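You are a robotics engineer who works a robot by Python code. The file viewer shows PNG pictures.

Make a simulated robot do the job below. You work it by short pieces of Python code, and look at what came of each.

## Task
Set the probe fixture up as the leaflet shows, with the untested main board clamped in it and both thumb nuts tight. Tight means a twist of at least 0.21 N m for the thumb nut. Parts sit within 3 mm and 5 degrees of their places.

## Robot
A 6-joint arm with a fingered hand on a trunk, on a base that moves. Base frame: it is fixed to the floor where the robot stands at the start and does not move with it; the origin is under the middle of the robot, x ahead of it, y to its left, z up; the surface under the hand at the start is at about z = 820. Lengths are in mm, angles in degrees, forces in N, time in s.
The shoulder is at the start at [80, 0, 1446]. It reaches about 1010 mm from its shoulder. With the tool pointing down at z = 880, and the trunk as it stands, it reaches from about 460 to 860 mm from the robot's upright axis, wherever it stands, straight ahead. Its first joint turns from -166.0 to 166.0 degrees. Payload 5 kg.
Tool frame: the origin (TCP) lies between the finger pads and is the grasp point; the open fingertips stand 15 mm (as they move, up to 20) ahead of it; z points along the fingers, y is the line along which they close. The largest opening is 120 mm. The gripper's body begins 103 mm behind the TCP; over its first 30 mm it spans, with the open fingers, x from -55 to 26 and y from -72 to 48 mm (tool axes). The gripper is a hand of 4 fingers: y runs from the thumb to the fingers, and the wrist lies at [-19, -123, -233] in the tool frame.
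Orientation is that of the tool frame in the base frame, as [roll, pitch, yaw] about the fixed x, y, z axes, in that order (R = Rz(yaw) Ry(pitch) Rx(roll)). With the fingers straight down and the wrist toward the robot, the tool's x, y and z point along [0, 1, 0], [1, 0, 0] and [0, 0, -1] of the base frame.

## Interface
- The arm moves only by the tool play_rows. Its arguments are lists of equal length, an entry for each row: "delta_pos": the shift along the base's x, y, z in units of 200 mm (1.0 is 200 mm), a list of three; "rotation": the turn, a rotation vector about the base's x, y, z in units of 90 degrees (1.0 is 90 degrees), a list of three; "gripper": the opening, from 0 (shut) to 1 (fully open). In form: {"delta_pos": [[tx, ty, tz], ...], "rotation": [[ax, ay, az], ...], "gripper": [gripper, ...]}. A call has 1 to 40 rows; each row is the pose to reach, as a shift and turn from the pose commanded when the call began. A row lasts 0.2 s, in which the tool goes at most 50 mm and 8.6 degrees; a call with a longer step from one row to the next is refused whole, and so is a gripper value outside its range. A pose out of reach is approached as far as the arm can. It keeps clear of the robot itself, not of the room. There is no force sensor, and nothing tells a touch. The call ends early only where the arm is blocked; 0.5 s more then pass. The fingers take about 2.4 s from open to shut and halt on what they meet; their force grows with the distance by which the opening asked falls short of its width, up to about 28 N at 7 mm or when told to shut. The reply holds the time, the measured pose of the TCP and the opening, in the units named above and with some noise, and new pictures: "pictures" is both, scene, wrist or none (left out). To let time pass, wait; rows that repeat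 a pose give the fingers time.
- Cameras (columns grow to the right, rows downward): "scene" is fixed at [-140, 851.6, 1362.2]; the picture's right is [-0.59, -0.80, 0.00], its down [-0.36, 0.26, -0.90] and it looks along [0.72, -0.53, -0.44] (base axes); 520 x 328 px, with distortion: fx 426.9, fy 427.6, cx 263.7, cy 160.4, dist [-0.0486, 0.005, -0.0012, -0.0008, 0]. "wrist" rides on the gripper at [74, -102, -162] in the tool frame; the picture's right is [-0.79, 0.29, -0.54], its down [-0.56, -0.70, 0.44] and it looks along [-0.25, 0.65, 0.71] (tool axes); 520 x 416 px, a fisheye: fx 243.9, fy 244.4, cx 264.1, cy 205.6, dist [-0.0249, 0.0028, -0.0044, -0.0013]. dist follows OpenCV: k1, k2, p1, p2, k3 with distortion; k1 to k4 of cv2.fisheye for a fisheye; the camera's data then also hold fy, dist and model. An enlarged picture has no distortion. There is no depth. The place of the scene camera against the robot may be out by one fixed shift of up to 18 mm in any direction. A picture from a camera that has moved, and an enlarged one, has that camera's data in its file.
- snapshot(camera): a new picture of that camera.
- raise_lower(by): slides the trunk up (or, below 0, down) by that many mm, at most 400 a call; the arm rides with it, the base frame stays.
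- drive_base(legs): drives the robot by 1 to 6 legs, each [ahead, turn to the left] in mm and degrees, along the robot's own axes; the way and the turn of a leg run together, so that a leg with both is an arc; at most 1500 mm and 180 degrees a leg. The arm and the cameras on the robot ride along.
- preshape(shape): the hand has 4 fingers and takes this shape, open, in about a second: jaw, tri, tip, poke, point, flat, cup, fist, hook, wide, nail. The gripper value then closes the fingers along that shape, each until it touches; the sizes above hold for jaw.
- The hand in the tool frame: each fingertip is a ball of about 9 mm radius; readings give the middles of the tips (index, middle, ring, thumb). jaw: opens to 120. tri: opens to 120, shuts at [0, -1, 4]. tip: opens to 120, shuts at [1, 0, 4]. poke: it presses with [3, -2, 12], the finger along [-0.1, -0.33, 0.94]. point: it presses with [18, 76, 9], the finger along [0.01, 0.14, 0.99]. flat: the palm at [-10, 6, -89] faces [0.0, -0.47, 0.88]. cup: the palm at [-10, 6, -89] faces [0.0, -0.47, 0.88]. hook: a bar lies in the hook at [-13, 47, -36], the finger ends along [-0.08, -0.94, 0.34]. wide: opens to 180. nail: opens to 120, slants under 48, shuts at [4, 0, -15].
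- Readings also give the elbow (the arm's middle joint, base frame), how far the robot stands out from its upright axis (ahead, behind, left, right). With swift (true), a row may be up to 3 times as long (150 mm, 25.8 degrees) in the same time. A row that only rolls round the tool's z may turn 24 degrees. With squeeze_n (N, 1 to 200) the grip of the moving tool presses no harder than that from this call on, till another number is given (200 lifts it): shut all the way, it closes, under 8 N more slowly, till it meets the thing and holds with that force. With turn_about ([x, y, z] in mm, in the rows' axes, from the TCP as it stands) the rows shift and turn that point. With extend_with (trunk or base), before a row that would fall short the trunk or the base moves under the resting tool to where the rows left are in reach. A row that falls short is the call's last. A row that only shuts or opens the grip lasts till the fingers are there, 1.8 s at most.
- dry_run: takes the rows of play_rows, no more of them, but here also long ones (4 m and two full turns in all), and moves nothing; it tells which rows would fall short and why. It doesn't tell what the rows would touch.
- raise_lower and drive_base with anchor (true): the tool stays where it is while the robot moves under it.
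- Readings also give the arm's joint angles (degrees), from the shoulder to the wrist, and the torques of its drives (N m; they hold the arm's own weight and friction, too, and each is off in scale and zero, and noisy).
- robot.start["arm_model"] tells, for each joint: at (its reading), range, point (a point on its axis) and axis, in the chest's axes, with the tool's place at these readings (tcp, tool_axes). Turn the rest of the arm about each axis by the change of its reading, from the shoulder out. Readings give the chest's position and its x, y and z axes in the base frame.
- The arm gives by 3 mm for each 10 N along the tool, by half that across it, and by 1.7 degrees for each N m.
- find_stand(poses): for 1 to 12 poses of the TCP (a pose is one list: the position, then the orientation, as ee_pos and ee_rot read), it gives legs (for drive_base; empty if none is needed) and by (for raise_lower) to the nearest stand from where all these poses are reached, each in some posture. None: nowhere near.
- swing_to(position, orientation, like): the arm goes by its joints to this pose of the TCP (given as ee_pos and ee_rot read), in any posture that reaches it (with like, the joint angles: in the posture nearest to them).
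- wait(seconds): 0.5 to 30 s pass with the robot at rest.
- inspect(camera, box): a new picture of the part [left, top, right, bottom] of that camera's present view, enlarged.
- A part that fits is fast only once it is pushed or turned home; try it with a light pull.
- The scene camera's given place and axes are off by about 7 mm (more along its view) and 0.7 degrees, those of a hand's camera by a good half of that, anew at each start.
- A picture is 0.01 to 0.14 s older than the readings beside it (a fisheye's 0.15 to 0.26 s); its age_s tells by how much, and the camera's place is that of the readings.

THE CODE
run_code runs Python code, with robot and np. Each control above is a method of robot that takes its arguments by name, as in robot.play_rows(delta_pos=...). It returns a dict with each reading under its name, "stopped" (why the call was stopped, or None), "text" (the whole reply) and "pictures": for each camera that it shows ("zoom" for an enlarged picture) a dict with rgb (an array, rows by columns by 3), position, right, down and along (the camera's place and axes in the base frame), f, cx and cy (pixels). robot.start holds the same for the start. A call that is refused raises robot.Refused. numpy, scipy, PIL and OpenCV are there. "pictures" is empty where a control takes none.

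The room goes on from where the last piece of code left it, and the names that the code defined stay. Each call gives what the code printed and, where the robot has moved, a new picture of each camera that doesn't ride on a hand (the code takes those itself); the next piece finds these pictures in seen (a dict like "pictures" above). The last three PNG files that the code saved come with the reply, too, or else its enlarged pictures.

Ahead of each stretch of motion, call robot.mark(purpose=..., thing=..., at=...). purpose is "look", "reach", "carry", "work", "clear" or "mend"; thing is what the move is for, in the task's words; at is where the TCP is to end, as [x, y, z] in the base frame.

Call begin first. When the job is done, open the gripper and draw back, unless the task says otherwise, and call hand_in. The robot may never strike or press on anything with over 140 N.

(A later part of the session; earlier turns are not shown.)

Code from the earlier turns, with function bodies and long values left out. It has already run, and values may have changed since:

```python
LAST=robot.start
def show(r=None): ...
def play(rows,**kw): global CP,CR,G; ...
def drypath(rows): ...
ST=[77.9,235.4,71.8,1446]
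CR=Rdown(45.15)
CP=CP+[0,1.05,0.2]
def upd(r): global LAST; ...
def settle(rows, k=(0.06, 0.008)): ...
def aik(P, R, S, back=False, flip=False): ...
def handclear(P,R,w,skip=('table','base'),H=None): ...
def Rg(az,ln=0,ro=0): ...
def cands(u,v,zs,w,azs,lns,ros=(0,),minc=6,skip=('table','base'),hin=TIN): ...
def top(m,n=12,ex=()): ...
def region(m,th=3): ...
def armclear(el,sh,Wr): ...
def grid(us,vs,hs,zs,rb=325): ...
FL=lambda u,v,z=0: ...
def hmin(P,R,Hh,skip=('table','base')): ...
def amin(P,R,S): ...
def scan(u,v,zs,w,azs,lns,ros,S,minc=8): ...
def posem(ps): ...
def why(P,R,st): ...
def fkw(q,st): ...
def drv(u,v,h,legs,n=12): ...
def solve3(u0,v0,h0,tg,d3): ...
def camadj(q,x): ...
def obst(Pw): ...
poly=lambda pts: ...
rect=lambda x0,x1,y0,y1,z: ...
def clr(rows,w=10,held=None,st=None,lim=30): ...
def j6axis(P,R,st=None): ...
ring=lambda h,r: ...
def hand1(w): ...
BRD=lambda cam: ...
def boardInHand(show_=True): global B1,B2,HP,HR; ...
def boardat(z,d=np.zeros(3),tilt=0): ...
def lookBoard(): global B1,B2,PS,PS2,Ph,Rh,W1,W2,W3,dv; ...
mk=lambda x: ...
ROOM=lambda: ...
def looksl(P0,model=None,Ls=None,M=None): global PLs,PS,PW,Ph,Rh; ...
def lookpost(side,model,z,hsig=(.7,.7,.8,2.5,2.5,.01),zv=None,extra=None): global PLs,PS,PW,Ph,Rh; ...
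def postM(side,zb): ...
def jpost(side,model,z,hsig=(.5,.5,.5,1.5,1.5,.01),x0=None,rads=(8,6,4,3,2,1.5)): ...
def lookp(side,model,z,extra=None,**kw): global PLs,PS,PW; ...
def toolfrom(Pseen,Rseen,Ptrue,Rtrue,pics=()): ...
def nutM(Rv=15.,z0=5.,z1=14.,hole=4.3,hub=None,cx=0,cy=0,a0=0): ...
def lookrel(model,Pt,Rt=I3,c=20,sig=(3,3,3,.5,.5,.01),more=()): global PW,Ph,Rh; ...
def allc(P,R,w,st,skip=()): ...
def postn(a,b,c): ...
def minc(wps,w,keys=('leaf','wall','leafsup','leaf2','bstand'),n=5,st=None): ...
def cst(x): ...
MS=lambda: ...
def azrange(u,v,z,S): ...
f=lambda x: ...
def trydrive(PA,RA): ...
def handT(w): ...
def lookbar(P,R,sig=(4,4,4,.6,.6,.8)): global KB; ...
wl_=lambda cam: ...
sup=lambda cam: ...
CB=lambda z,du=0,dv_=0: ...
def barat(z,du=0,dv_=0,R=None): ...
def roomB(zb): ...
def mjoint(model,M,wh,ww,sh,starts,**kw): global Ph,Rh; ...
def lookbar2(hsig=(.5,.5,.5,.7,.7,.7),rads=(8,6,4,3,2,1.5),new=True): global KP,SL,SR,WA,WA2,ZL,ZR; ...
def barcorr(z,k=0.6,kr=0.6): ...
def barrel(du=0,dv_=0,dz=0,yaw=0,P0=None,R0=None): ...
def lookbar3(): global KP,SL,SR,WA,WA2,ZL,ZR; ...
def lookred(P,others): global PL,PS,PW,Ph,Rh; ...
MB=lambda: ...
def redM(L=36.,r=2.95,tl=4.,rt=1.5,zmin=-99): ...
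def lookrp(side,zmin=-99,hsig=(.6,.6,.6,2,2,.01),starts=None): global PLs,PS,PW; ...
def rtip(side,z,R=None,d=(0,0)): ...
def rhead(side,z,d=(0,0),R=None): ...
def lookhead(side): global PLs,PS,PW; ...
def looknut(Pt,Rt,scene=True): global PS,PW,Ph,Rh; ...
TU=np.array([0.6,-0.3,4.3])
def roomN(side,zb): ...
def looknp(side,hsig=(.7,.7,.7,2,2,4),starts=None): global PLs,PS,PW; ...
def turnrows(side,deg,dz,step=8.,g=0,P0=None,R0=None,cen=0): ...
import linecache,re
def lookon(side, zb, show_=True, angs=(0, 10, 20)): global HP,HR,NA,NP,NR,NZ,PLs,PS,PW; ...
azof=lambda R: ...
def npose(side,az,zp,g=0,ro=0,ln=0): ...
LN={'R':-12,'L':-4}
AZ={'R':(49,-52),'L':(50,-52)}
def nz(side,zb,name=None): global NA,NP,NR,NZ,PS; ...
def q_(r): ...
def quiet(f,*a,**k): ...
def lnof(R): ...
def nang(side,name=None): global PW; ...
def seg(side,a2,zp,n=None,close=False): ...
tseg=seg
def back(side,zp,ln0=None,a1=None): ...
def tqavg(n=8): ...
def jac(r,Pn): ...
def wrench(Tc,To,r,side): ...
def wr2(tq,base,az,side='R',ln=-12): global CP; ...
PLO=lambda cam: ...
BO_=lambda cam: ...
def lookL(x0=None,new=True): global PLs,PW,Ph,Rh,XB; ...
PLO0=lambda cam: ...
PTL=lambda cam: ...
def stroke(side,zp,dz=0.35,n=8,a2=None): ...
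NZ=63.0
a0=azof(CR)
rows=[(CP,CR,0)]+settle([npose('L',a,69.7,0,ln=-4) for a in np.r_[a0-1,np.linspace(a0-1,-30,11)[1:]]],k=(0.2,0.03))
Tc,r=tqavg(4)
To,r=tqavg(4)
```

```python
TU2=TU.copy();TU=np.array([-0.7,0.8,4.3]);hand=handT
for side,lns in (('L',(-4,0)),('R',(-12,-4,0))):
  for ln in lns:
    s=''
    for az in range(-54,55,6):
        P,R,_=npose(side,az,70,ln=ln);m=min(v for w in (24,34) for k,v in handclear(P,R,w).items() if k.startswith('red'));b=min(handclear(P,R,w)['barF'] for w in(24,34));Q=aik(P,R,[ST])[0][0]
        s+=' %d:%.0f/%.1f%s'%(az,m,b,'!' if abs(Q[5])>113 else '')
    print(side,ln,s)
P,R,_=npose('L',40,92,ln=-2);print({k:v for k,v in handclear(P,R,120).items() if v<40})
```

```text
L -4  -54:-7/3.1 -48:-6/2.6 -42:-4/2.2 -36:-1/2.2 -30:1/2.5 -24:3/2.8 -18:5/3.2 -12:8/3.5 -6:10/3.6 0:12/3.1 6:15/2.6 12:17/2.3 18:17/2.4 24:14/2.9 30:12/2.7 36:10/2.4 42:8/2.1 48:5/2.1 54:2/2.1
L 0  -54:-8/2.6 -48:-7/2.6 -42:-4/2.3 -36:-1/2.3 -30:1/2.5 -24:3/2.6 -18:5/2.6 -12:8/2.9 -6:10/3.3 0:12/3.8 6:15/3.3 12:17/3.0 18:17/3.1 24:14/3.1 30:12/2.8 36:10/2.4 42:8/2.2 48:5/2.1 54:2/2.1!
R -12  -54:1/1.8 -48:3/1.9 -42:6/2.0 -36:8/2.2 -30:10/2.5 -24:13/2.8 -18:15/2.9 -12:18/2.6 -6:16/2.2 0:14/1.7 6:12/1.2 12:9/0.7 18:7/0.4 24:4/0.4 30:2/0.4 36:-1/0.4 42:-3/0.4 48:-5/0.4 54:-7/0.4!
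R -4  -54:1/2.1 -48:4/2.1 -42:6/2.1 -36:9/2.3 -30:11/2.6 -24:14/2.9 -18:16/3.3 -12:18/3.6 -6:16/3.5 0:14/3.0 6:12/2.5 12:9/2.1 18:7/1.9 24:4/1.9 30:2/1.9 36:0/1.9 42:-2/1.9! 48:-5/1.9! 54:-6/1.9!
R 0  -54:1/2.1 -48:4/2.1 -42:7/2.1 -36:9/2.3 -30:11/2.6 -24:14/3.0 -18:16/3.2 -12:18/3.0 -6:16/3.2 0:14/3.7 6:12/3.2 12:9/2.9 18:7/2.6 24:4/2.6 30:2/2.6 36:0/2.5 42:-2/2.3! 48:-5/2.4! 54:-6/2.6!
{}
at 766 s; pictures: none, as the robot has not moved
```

```python
LN['L']=-2;AZ['L']=(44,-20);hand=hand1
a0=azof(CR);rows=[]
for x in np.linspace(0,1,8)[1:]:
    y=0.5*x+0.5*(1-np.cos(np.pi*x))/2
    rows.append(npose('L',a0+(44-a0)*y,69.8+22*min(1,x*1.3),(35+25*max(0,x-0.4)/0.6)/120,ln=-4+2*y))
clr(rows,w=34,lim=10);print(drypath(rows))
robot.mark(purpose='reach',thing='second thumb nut: three-finger grip to tighten it',at=[float(x) for x in npose('L',44,69.8,ln=-2)[0]])
quiet(play,rows,swift=True)
r=robot.preshape(shape='tri');upd(r);G=1.0;hand=handT;show()
rows=[npose('L',44,z,w/120,ln=-2) for z,w in((91,108),(90,97),(89,86),(87.5,75),(86,64),(84,53),(81,43),(77,39),(73,38),(70.8,38))]
clr(rows,w=34,lim=10);play(settle(rows))
nang('L','a.png');nz('L',57.95,'b.png');print(LAST['fingertips'])
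```

```text
{'barF': (4.9, 0, 0), 'redL': (5.7, 0, 0)}
every row is in reach
t 768.5 stop None pos [404.2, 357.1, 952.8] err [-0.89  1.11  1.93] rerr [0.99 0.09 0.18] w 111.3
  q [88.6, 3.4, 0.0, 128.5, 37.7, -111.3, -50.2] tq [-1.6, 13.65, 0.79, 9.14, 1.06, 0.69, 0.17] chest [-16.2, 295.2, 1390.0] tips [[10.1, 67.8, 3.2], [-12.1, 62.3, 4.4], [-32.8, -8.3, -64.7], [-0.1, -69.6, 1.9]]
{'barF': (4.2, 9, 15), 'redL': (7.3, 9, 15)}
t 771.6 stop None pos [403.5, 358.4, 930.3] err [-1.59  2.41  0.43] rerr [0.99 0.09 0.18] w 38.3
  q [88.6, 1.5, 0.0, 126.5, 36.8, -108.1, -52.7] tq [-1.98, 13.39, 0.76, 9.47, 1.07, 0.63, 0.17] chest [-16.1, 295.3, 1390.0] tips [[11.0, 27.8, 3.8], [-11.2, 28.5, 4.7], [-32.7, -8.2, -65.9], [0.3, -29.0, 3.0]]
   az 44.0 nut ang 0.1 off [-1.  -0.5  0.2] tips [11.0, 27.8, 3.8] [0.3, -29.0, 3.0]
nut L [ 0.06  0.06 57.97] ang 1.2 score 1037
[[11.0, 27.8, 3.8], [-11.2, 28.5, 4.7], [-32.7, -8.2, -65.9], [0.3, -29.0, 3.0]]
at 772 s; pictures: scene, a.png, b.png
```

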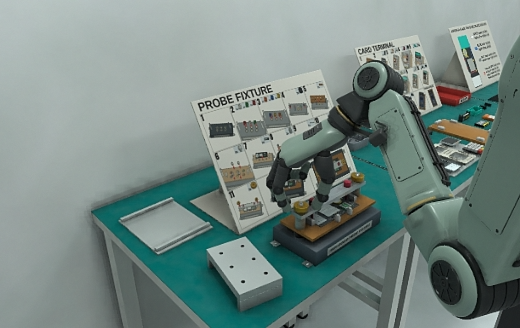

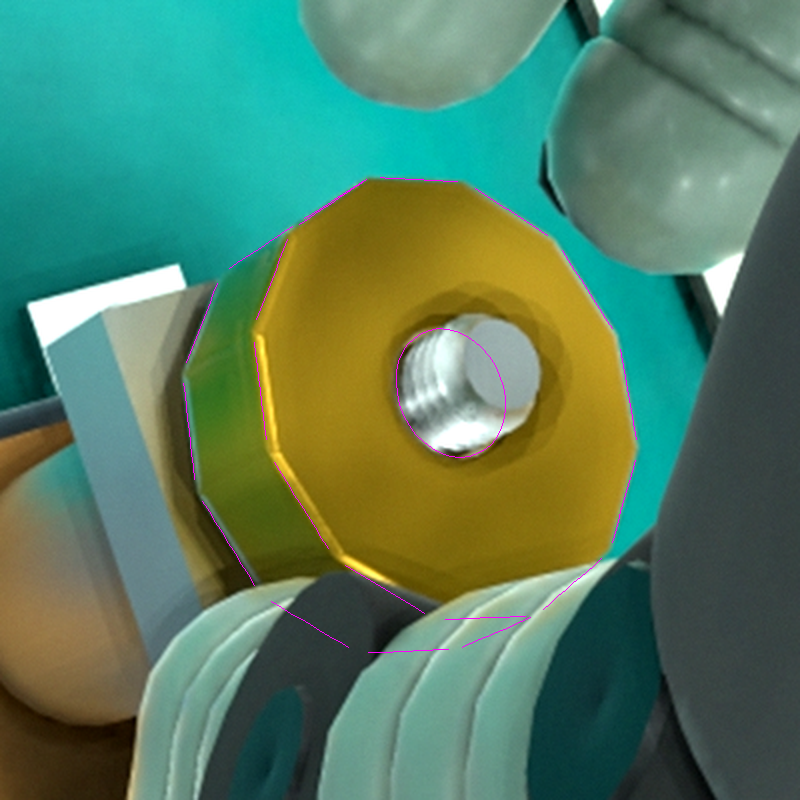

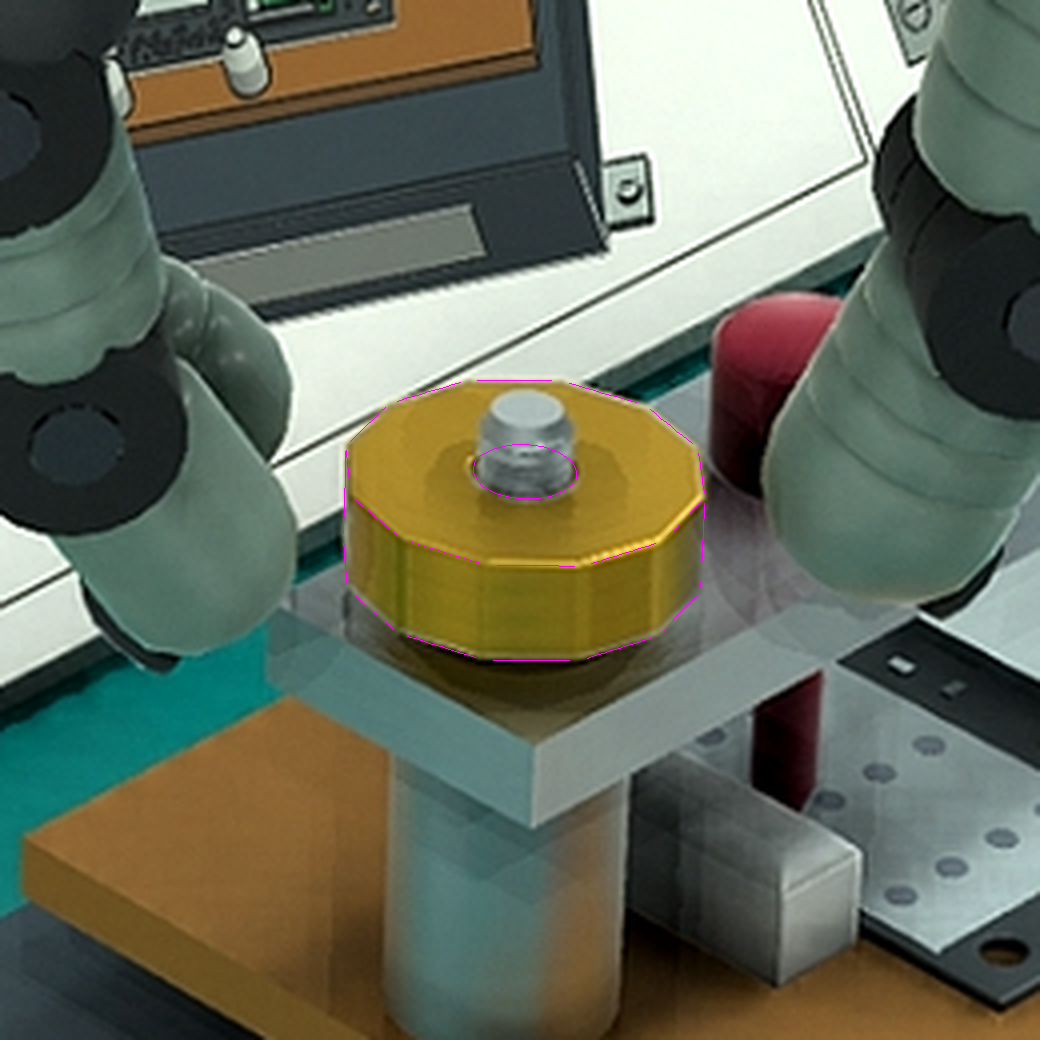

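```python
TU=np.array([0.5,0.5,4.3]);P,R,_=npose('L',44,69.8,ln=-2)
robot.mark(purpose='work',thing='second thumb nut: tighten it',at=[float(x) for x in npose('L',-20,69.8,ln=-2)[0]])
rows=[(P,R,33/120),(P,R,0)]+settle([npose('L',a,69.8,0,ln=-2) for a in np.r_[43.5,np.linspace(43.5,8,7)[1:]]],k=(0.2,0.03))
q_(quiet(play,rows,squeeze_n=24));nang('L','a.png');print(LAST['fingertips']);nz('L',57.9,'b.png');Tc,r=tqavg(3)
```

```text
t 775.1 err [-0.4  1.8  0.2] w 18.6 tq [-1.1, 10.4, 0.73, 10.74, 0.31, 1.31, 0.17]
   az 8.0 nut ang 2.8 off [-1.3 -0.   0.4] tips [10.9, 15.7, 5.0] [-3.0, -19.2, 3.4]
[[10.9, 15.7, 5.0], [-12.3, 17.2, 3.8], [-32.6, -5.3, -77.7], [-3.0, -19.2, 3.4]]
nut L [ 0.03  0.03 57.92] ang 3.3 score 568
   tq [-1.47 10.22  0.84  9.96  0.38  1.05  0.23] sd [0.13 0.25 0.04 0.07 0.01 0.01 0.02]
at 777 s; pictures: scene, a.png, b.png
```

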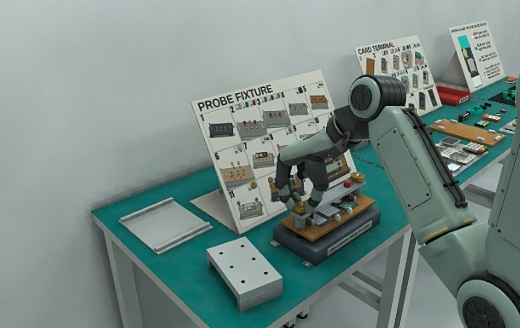

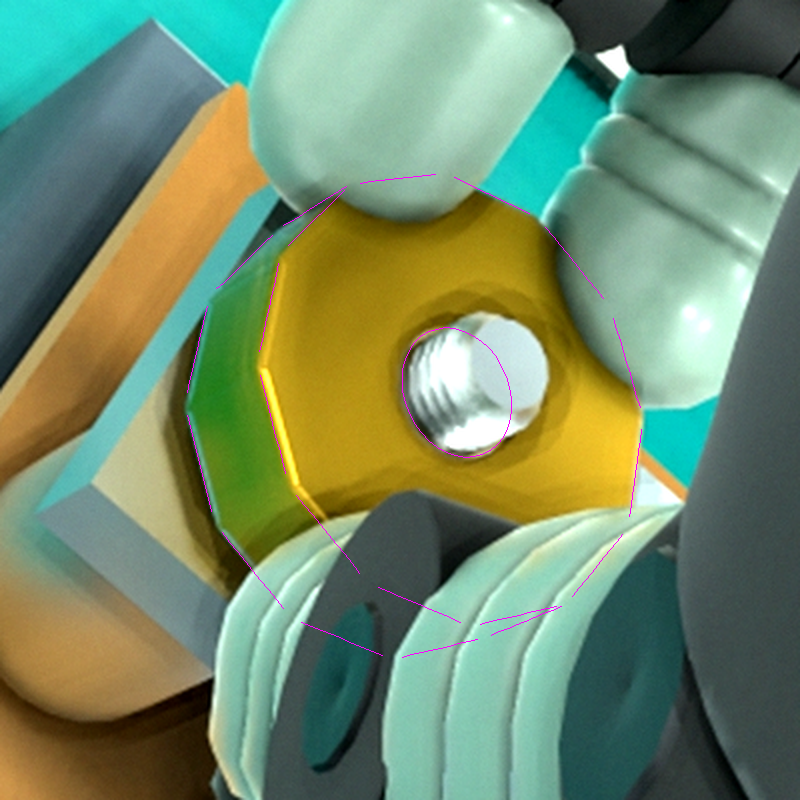

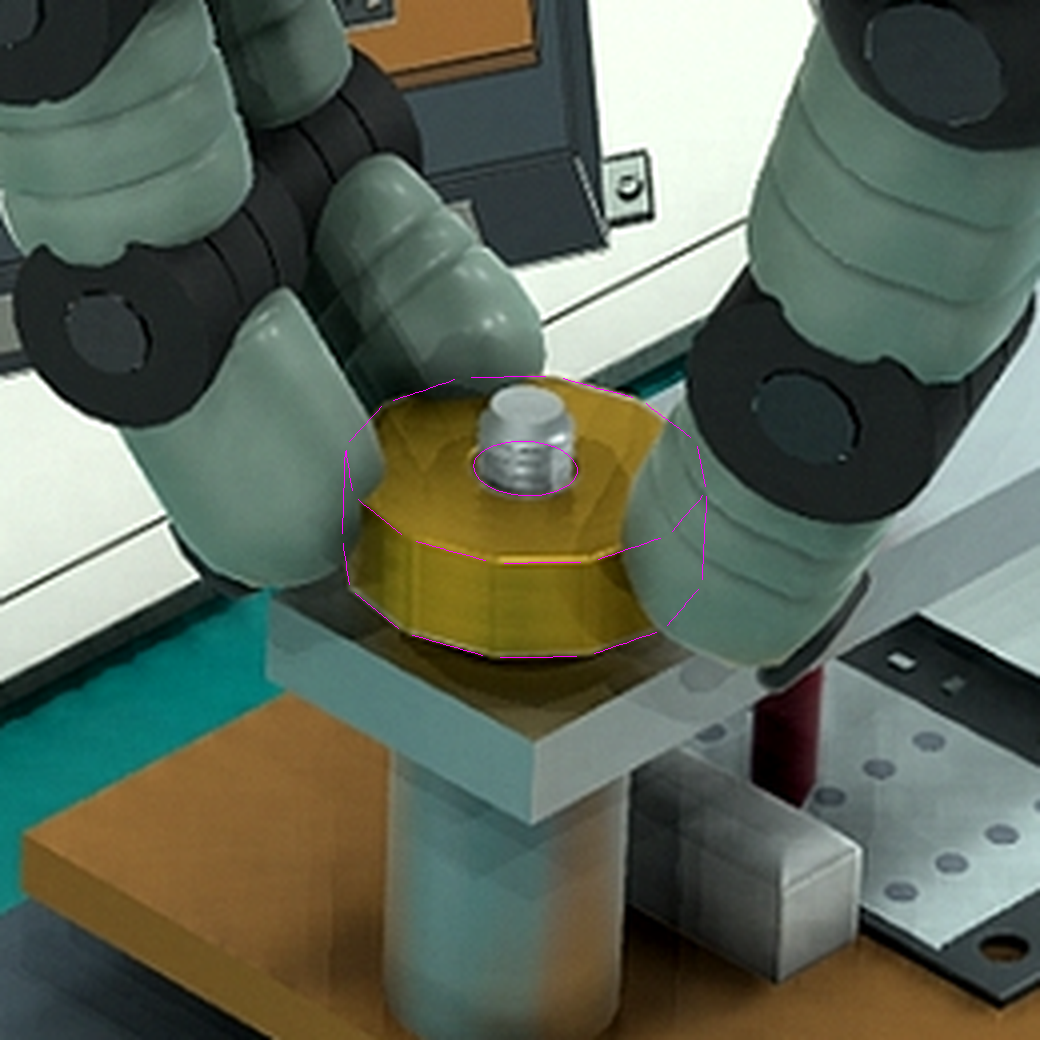

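```python
tseg('L',-20,69.8);nang('L','a.png');print(LAST['fingertips']);Tc,r=tqavg(5);quiet(play,[(CP,CR,32/120)]);To,r=tqavg(4);wrench(Tc,To,r,'L');nang('L')
```

```text
t 778.2 err [0.1 1.6 0.3] w 18.8 tq [-0.09, 8.57, 0.52, 10.17, -0.95, 0.79, 0.23]
   az -20.0 nut ang 5.6 off [-1.4 -0.1  0.2] tips [11.6, 17.1, 4.7] [-0.6, -20.0, 2.8]
[[11.6, 17.1, 4.7], [-12.6, 18.0, 3.9], [-32.6, -5.3, -77.7], [-0.6, -20.0, 2.8]]
   tq [-0.73  8.69  0.79 10.05 -0.86  0.81  0.19] sd [0.09 0.13 0.12 0.05 0.08 0.07 0.02]
   tq [-1.79  9.6   0.78 10.35 -0.16  1.15  0.15] sd [0.08 0.25 0.08 0.11 0.02 0.02 0.  ]
   hand on nut: force [-1.3 -2.1 -0.7] moment [-0.   -0.01 -0.2 ] sd [0.55 0.38 0.76 0.08 0.08 0.05] res [-0.   -0.15  0.03 -0.    0.01  0.  ]
   az -20.0 nut ang 6.2 off [-0.5  0.4  0.4] tips [10.9, 24.3, 4.3] [0.5, -27.0, 2.8]
at 784 s; pictures: scene, a.png
```

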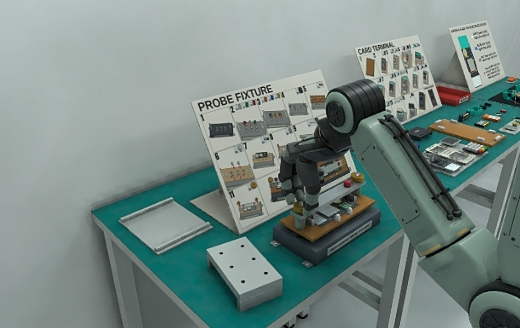

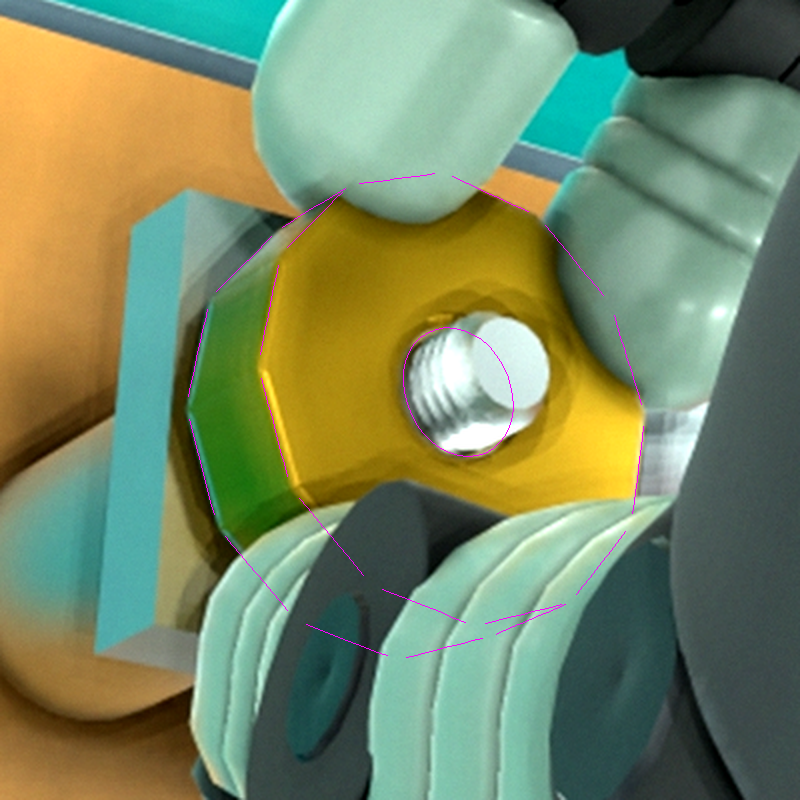

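```python
back('L',69.8);nz('L',57.8);nang('L')
rows=[(CP,CR,0)]+settle([npose('L',a,69.8,0,ln=-2) for a in np.r_[43.5,np.linspace(43.5,4,8)[1:]]],k=(0.2,0.03))
q_(quiet(play,rows,squeeze_n=28));nang('L','a.png');print(LAST['fingertips'])
```

```text
nut L [ 0.06  0.04 57.8 ] ang 6.7 score 1020
   az 44.0 nut ang 9.6 off [ 0.7 -0.3  0.7] tips [11.5, 27.1, 5.8] [-0.8, -27.0, 2.5]
   t 789.4 err [-0.   1.1  7.1] w 17.1 tq [-0.32, 6.34, 0.62, 5.76, -0.8, -0.18, 0.08]
   az 4.0 nut ang 22.4 off [-1.2 -0.4  0.5] tips [11.3, 12.3, 2.7] [0.1, -11.8, 0.0]
[[11.3, 12.3, 2.7], [-12.3, 14.5, 3.8], [-33.2, -5.5, -77.2], [0.1, -11.8, 0.0]]
at 789 s; pictures: scene, a.png
```

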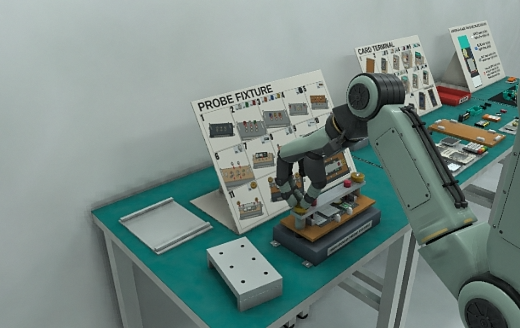

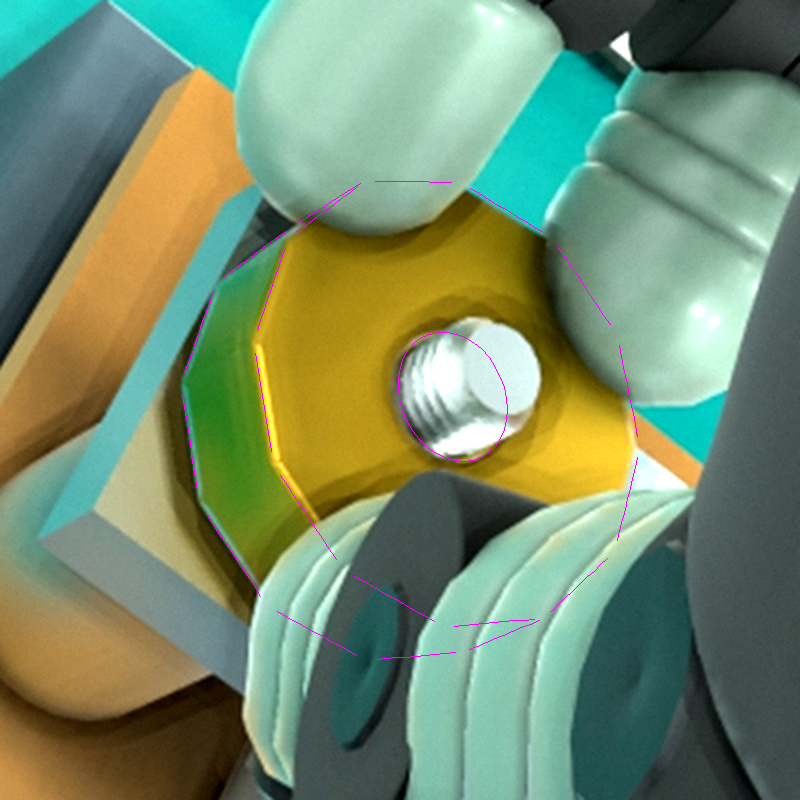

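```python
robot.mark(purpose='mend',thing='second thumb nut: grip it lower',at=[float(x) for x in CP])
q_(quiet(play,[(CP,CR,35/120)]));nang('L','a.png');nz('L',57.8,'b.png');print(LAST['fingertips'])
for side in 'LR':
  for ro in (0,-3,3):
    s=''
    for az in range(-42,43,7):
        P,R,_=npose(side,az,68,ro=ro,ln=0);H=hand(20);o=obst(H[:,:3]@R.T+P)['barF']-H[:,3];s+=' %d:%.1f/%.1f/%.1f'%(az,o[:15].min(),o[30:45].min(),o[15:30].min())
    print(side,ro,'thumb dz',(R@[0,-22,4.3]-R@TU)[2].round(1),s)
```

```text
t 790.6 err [-1.6  0.4  1.2] w 39.0 tq [-1.6, 9.47, 0.55, 10.1, 0.55, 1.19, 0.11]
   az 4.0 nut ang 23.5 off [-0.4  0.8  1. ] tips [11.1, 27.1, 4.7] [-0.1, -33.1, 4.2]
nut L [ 0.07  0.07 57.81] ang 23.7 score 1094
[[11.1, 27.1, 4.7], [-10.8, 26.8, 4.5], [-33.0, -7.7, -66.2], [-0.1, -33.1, 4.2]]
L 0 thumb dz 0.0  -42:2.0/0.6/0.1 -35:2.2/0.6/0.2 -28:2.3/0.6/0.3 -21:2.3/0.6/0.6 -14:2.0/0.6/0.8 -7:1.7/0.8/0.9 0:1.3/1.3/1.0 7:0.9/1.9/0.9 14:0.7/2.4/0.7 21:0.9/2.9/0.5 28:1.4/3.1/0.3 35:2.0/3.2/0.1 42:2.5/3.1/0.1
L -3 thumb dz 1.2  -42:1.1/-0.4/1.1 -35:1.4/-0.4/1.2 -28:1.5/-0.4/1.3 -21:1.4/-0.4/1.6 -14:1.2/-0.4/1.8 -7:0.8/-0.1/1.9 0:0.4/0.4/1.9 7:-0.0/1.0/1.8 14:-0.3/1.6/1.7 21:-0.0/2.1/1.5 28:0.5/2.4/1.3 35:1.1/2.4/1.1 42:1.7/2.3/1.1
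L 3 thumb dz -1.2  -42:2.8/1.6/-0.9 -35:3.1/1.6/-0.9 -28:3.1/1.6/-0.6 -21:3.1/1.6/-0.4 -14:2.9/1.6/-0.1 -7:2.6/1.8/0.0 0:2.2/2.2/0.0 7:1.8/2.7/-0.0 14:1.6/3.2/-0.2 21:1.8/3.6/-0.5 28:2.3/3.9/-0.7 35:2.8/4.0/-0.9 42:3.3/3.8/-0.9
R 0 thumb dz 0.0  -42:1.8/3.8/0.1 -35:2.1/3.3/0.2 -28:2.2/2.6/0.4 -21:2.1/1.9/0.7 -14:1.9/1.2/0.9 -7:1.6/0.9/1.0 0:1.2/1.2/1.1 7:0.8/1.7/1.0 14:0.6/2.3/0.8 21:0.6/2.7/0.6 28:0.6/3.0/0.3 35:0.6/3.0/0.1 42:0.6/2.9/0.1
R -3 thumb dz 1.2  -42:1.0/3.1/1.1 -35:1.2/2.5/1.2 -28:1.4/1.8/1.4 -21:1.3/1.0/1.6 -14:1.1/0.3/1.8 -7:0.7/-0.1/2.0 0:0.3/0.3/2.0 7:-0.1/0.9/1.9 14:-0.3/1.4/1.8 21:-0.4/1.9/1.5 28:-0.4/2.2/1.3 35:-0.4/2.3/1.1 42:-0.4/2.1/1.1
R 3 thumb dz -1.2  -42:2.7/4.5/-0.9 -35:2.9/4.0/-0.8 -28:3.0/3.4/-0.6 -21:3.0/2.7/-0.3 -14:2.8/2.1/-0.0 -7:2.5/1.8/0.1 0:2.1/2.1/0.2 7:1.8/2.6/0.1 14:1.6/3.1/-0.1 21:1.6/3.5/-0.4 28:1.6/3.8/-0.7 35:1.6/3.8/-0.9 42:1.6/3.7/-0.9
at 791 s; pictures: scene, a.png, b.png
```

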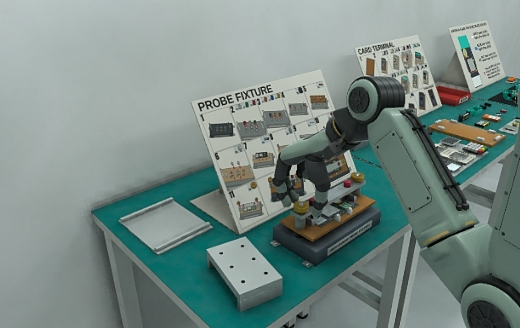

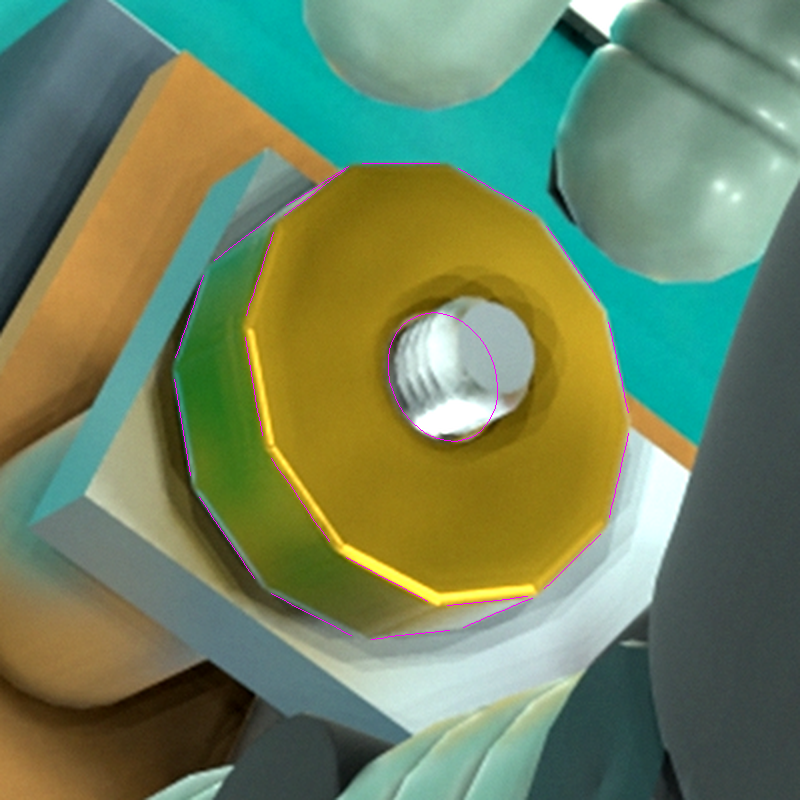

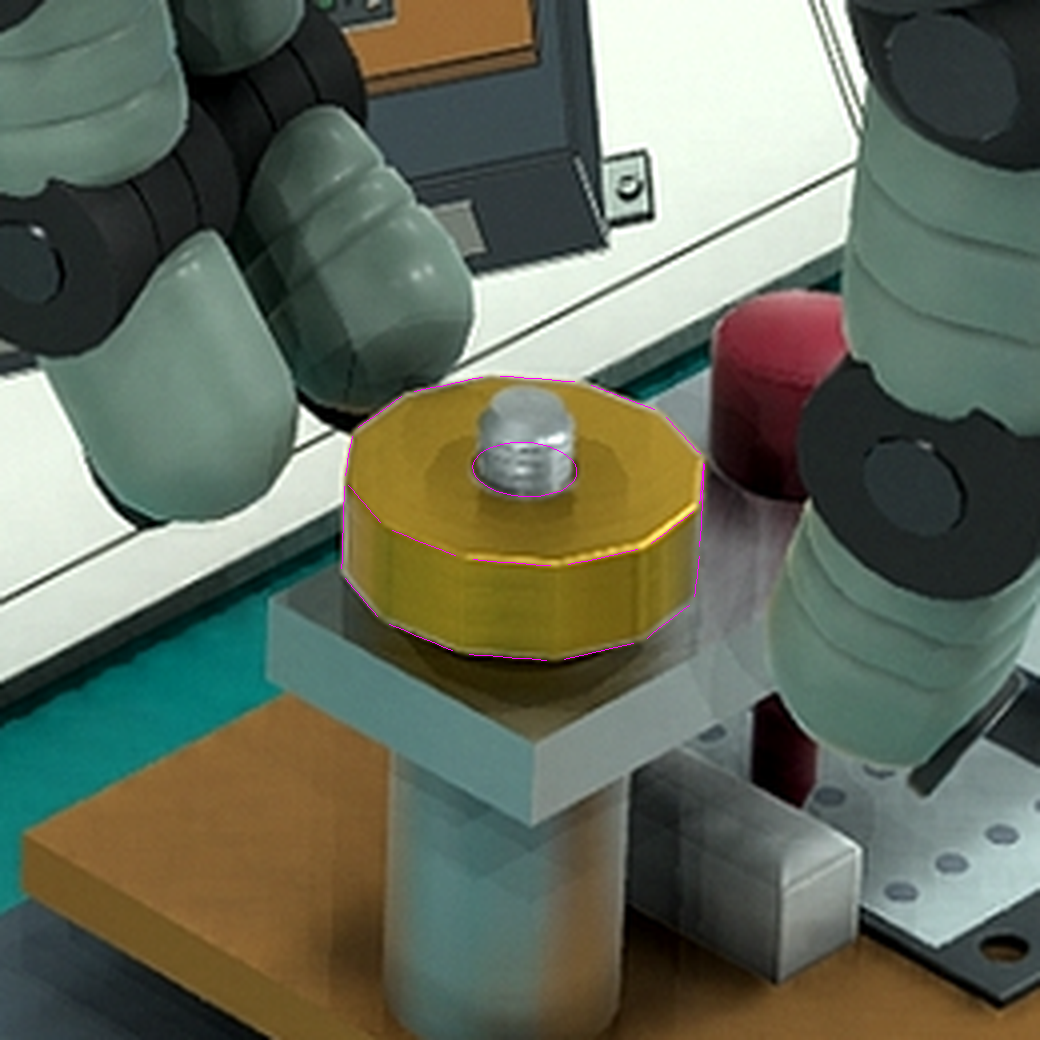

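```python
ZP=67.7;RO=1.5
def tri_rows(side,a0,a1,g=0,z=None,step=6.):
    k=max(1,int(np.ceil(abs(a1-a0)/step)));return [npose(side,a,ZP if z is None else z,g,ro=RO,ln=0) for a in np.linspace(a0,a1,k+1)[1:]]
rows=[npose('L',a,z,35/120,ro=ro,ln=ln) for a,z,ro,ln in ((9,69.4,0.3,-1.5),(16,68.9,0.7,-1),(23,68.3,1.1,-.5),(29,67.9,1.4,0),(32,ZP,RO,0))]
P,R,_=rows[-1];rows+=[(P,R,0)]+settle(tri_rows('L',32,31.5)+tri_rows('L',31.5,6),k=(0.2,0.03))
robot.mark(purpose='work',thing='second thumb nut: tighten it',at=[float(x) for x in npose('L',-18,ZP)[0]])
q_(quiet(play,rows,squeeze_n=24));nang('L','a.png');print(LAST['fingertips']);nz('L',57.75,'b.png');Tc,r=tqavg(3)
```

```text
t 794.8 err [-2.6  2.8 -0.1] w 19.4 tq [0.16, 11.07, 0.77, 10.18, -0.48, 1.68, 0.15]
   az 6.0 nut ang 23.6 off [-2.1  0.5 -0. ] tips [11.4, 15.6, 3.6] [-5.0, -20.4, 2.5]
[[11.4, 15.6, 3.6], [-11.4, 18.2, 4.1], [-32.7, -4.4, -78.5], [-5.0, -20.4, 2.5]]
nut L [ 0.04  0.04 57.82] ang 22.6 score 581
   tq [ 0.06 11.4   0.75 10.01 -0.59  1.67  0.17] sd [0.12 0.15 0.08 0.02 0.11 0.02 0.  ]
at 796 s; pictures: scene, a.png, b.png
```

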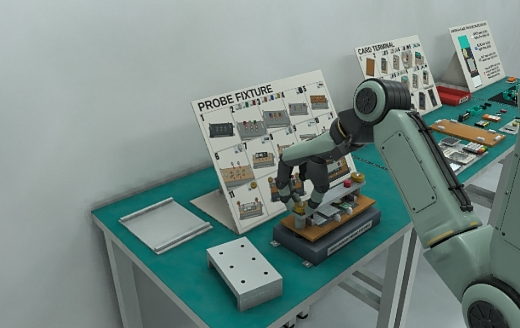

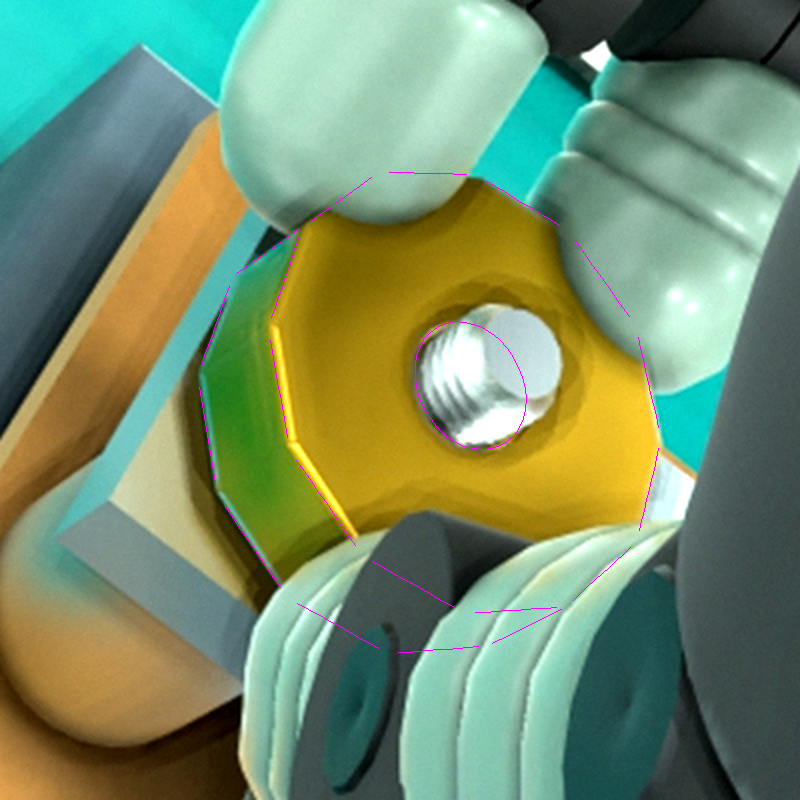

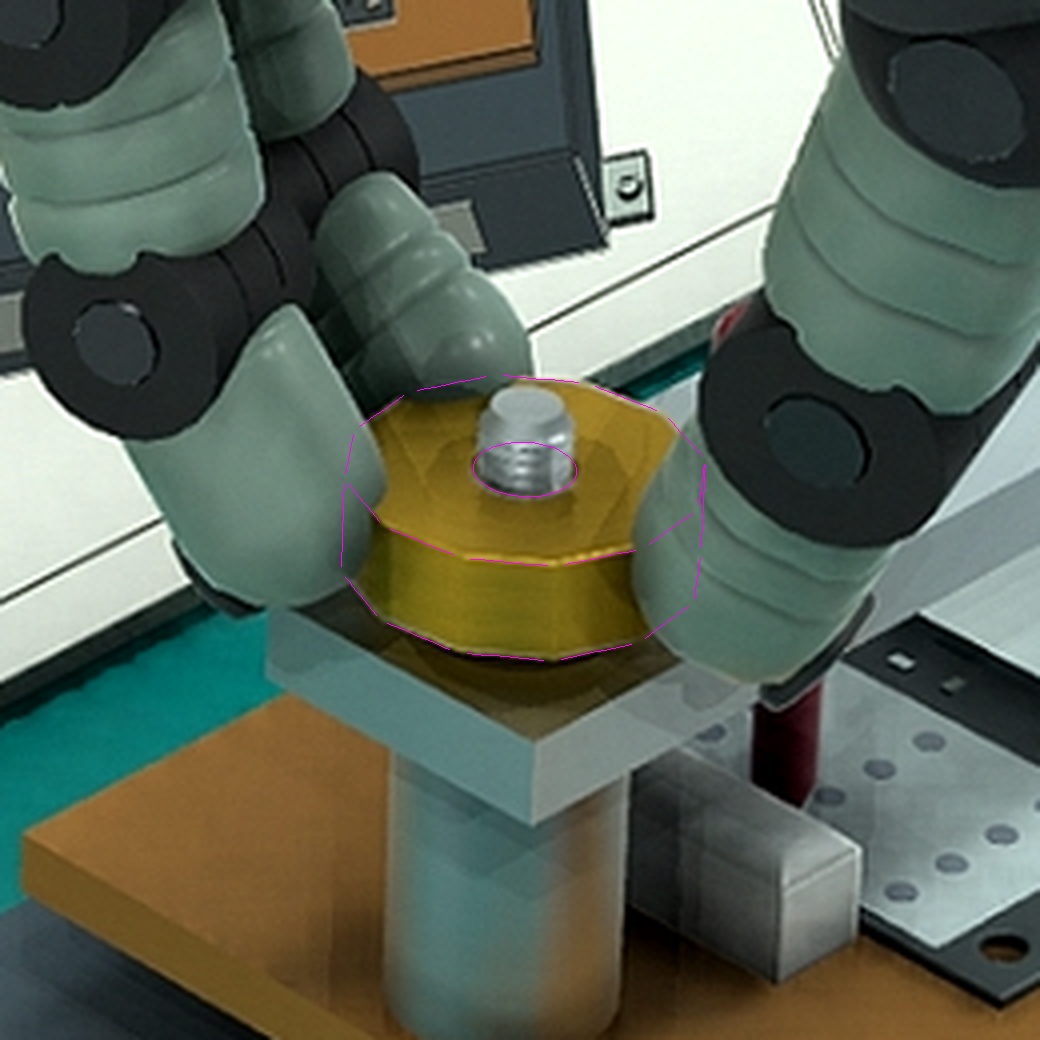

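```python
Tc,r=tqavg(5)
for B in ([-1.6,9.47,0.55,10.1,0.55,1.19,0.11],[-1.8,9.7,0.75,10.2,0.58,1.15,0.15]): wrench(Tc,np.array(B),r,'L')
nang('L');print(LAST['fingertips'],r['fingertips'],r['gripper_width'])
```

```text
tq [ 0.14 11.01  0.69 10.17 -0.72  1.71  0.18] sd [0.02 0.05 0.09 0.05 0.01 0.02 0.01]
   hand on nut: force [ 0.9 -4.2  0. ] moment [-0.01  0.03 -0.33] sd [0.55 0.4  0.75 0.08 0.08 0.05] res [-0.18  0.49 -0.06 -0.03 -0.02  0.  ]
   hand on nut: force [ 1.1 -4.5 -0.3] moment [-0.    0.01 -0.29] sd [0.55 0.4  0.75 0.08 0.08 0.05] res [-0.04  0.24 -0.05 -0.01 -0.01  0.  ]
   az 6.0 nut ang 2.3 off [-1.9  0.3 -0.1] tips [11.4, 15.6, 3.6] [-5.0, -20.4, 2.5]
[[11.4, 15.6, 3.6], [-11.4, 18.2, 4.1], [-32.7, -4.4, -78.5], [-5.0, -20.4, 2.5]] [[10.6, 15.6, 4.0], [-11.4, 18.2, 4.1], [-32.7, -4.4, -78.5], [-0.3, -19.8, 2.6]] 19.7
at 799 s; pictures: scene, 2716_zoom.png
```

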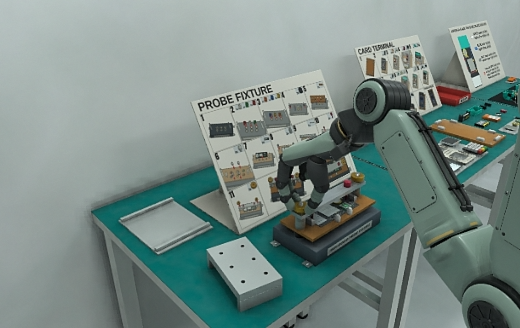

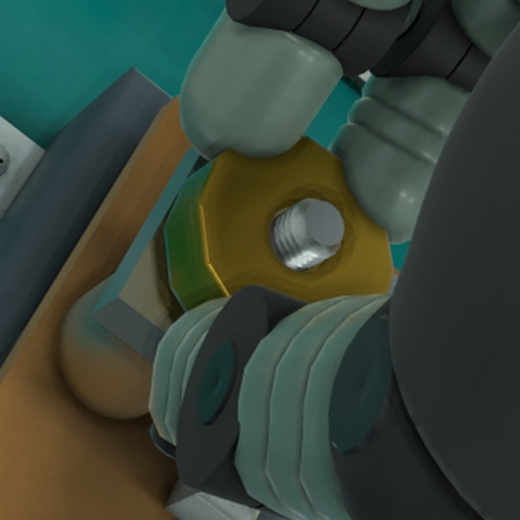

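```python
nang('L','a.png');nz('L',57.8,'b.png')
```

```text
az 6.0 nut ang 26.8 off [-1.9  0.3 -0.2] tips [11.4, 15.6, 3.6] [-5.0, -20.4, 2.5]
nut L [ 0.01  0.01 57.79] ang 19.6 score 557
at 799 s; pictures: a.png, b.png
```

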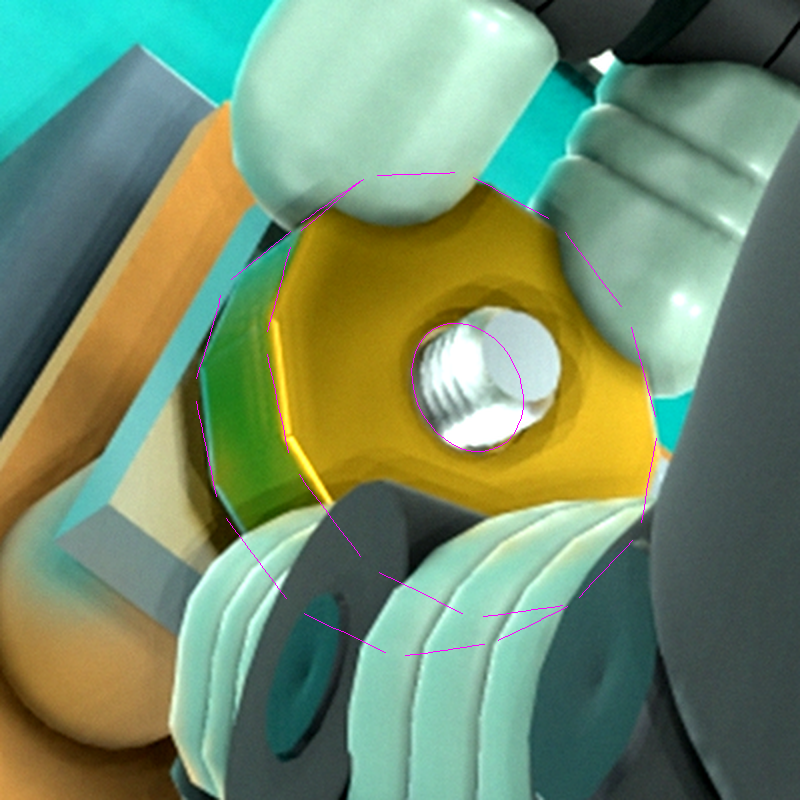

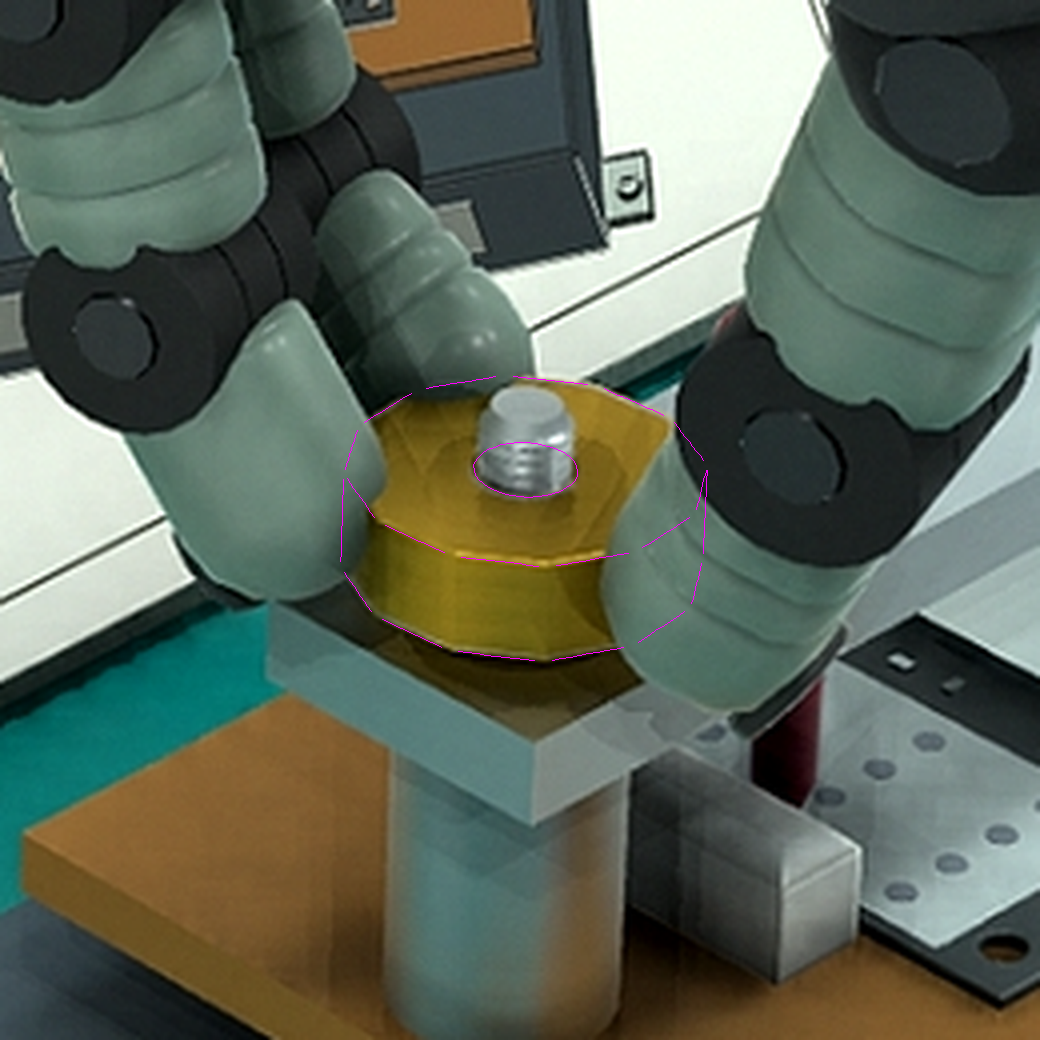

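```python
q_(quiet(play,settle(tri_rows('L',6,-10,step=4),k=(0.2,0.03))));nang('L','a.png');print(LAST['fingertips']);Tc,r=tqavg(5);nz('L',57.75,'b.png')
quiet(play,[(CP,CR,34/120)]);To,r=tqavg(4);wrench(Tc,To,r,'L');nang('L');nz('L',57.75,'c.png')
```

```text
t 800.3 err [-2.1  3.1  0.1] w 19.7 tq [1.26, 8.78, 0.54, 10.94, -1.67, 1.35, 0.1]
   az -10.0 nut ang 6.0 off [-2.3  0.5  0.2] tips [10.6, 15.6, 4.0] [-0.3, -19.8, 2.6]
[[10.6, 15.6, 4.0], [-11.4, 18.2, 4.1], [-32.7, -4.4, -78.5], [-0.3, -19.8, 2.6]]
   tq [ 0.94  9.24  0.78 10.58 -1.7   1.32  0.14] sd [0.12 0.12 0.06 0.09 0.03 0.01 0.02]
nut L [-0.02 -0.02 57.74] ang 3.2 score 410
   tq [-1.81  9.07  0.74 10.42  0.18  1.23  0.15] sd [0.04 0.1  0.1  0.05 0.   0.01 0.03]
   hand on nut: force [-1.  -6.2  0.3] moment [-0.01 -0.   -0.34] sd [0.57 0.38 0.75 0.08 0.08 0.05] res [-0.06 -0.05  0.02 -0.01  0.    0.  ]
   az -10.0 nut ang 6.3 off [-0.1  0.2  0.7] tips [10.6, 26.0, 4.7] [0.4, -26.7, 3.2]
nut L [ 0.07  0.06 57.8 ] ang 6.3 score 766
at 806 s; pictures: scene, a.png, b.png, c.png
```

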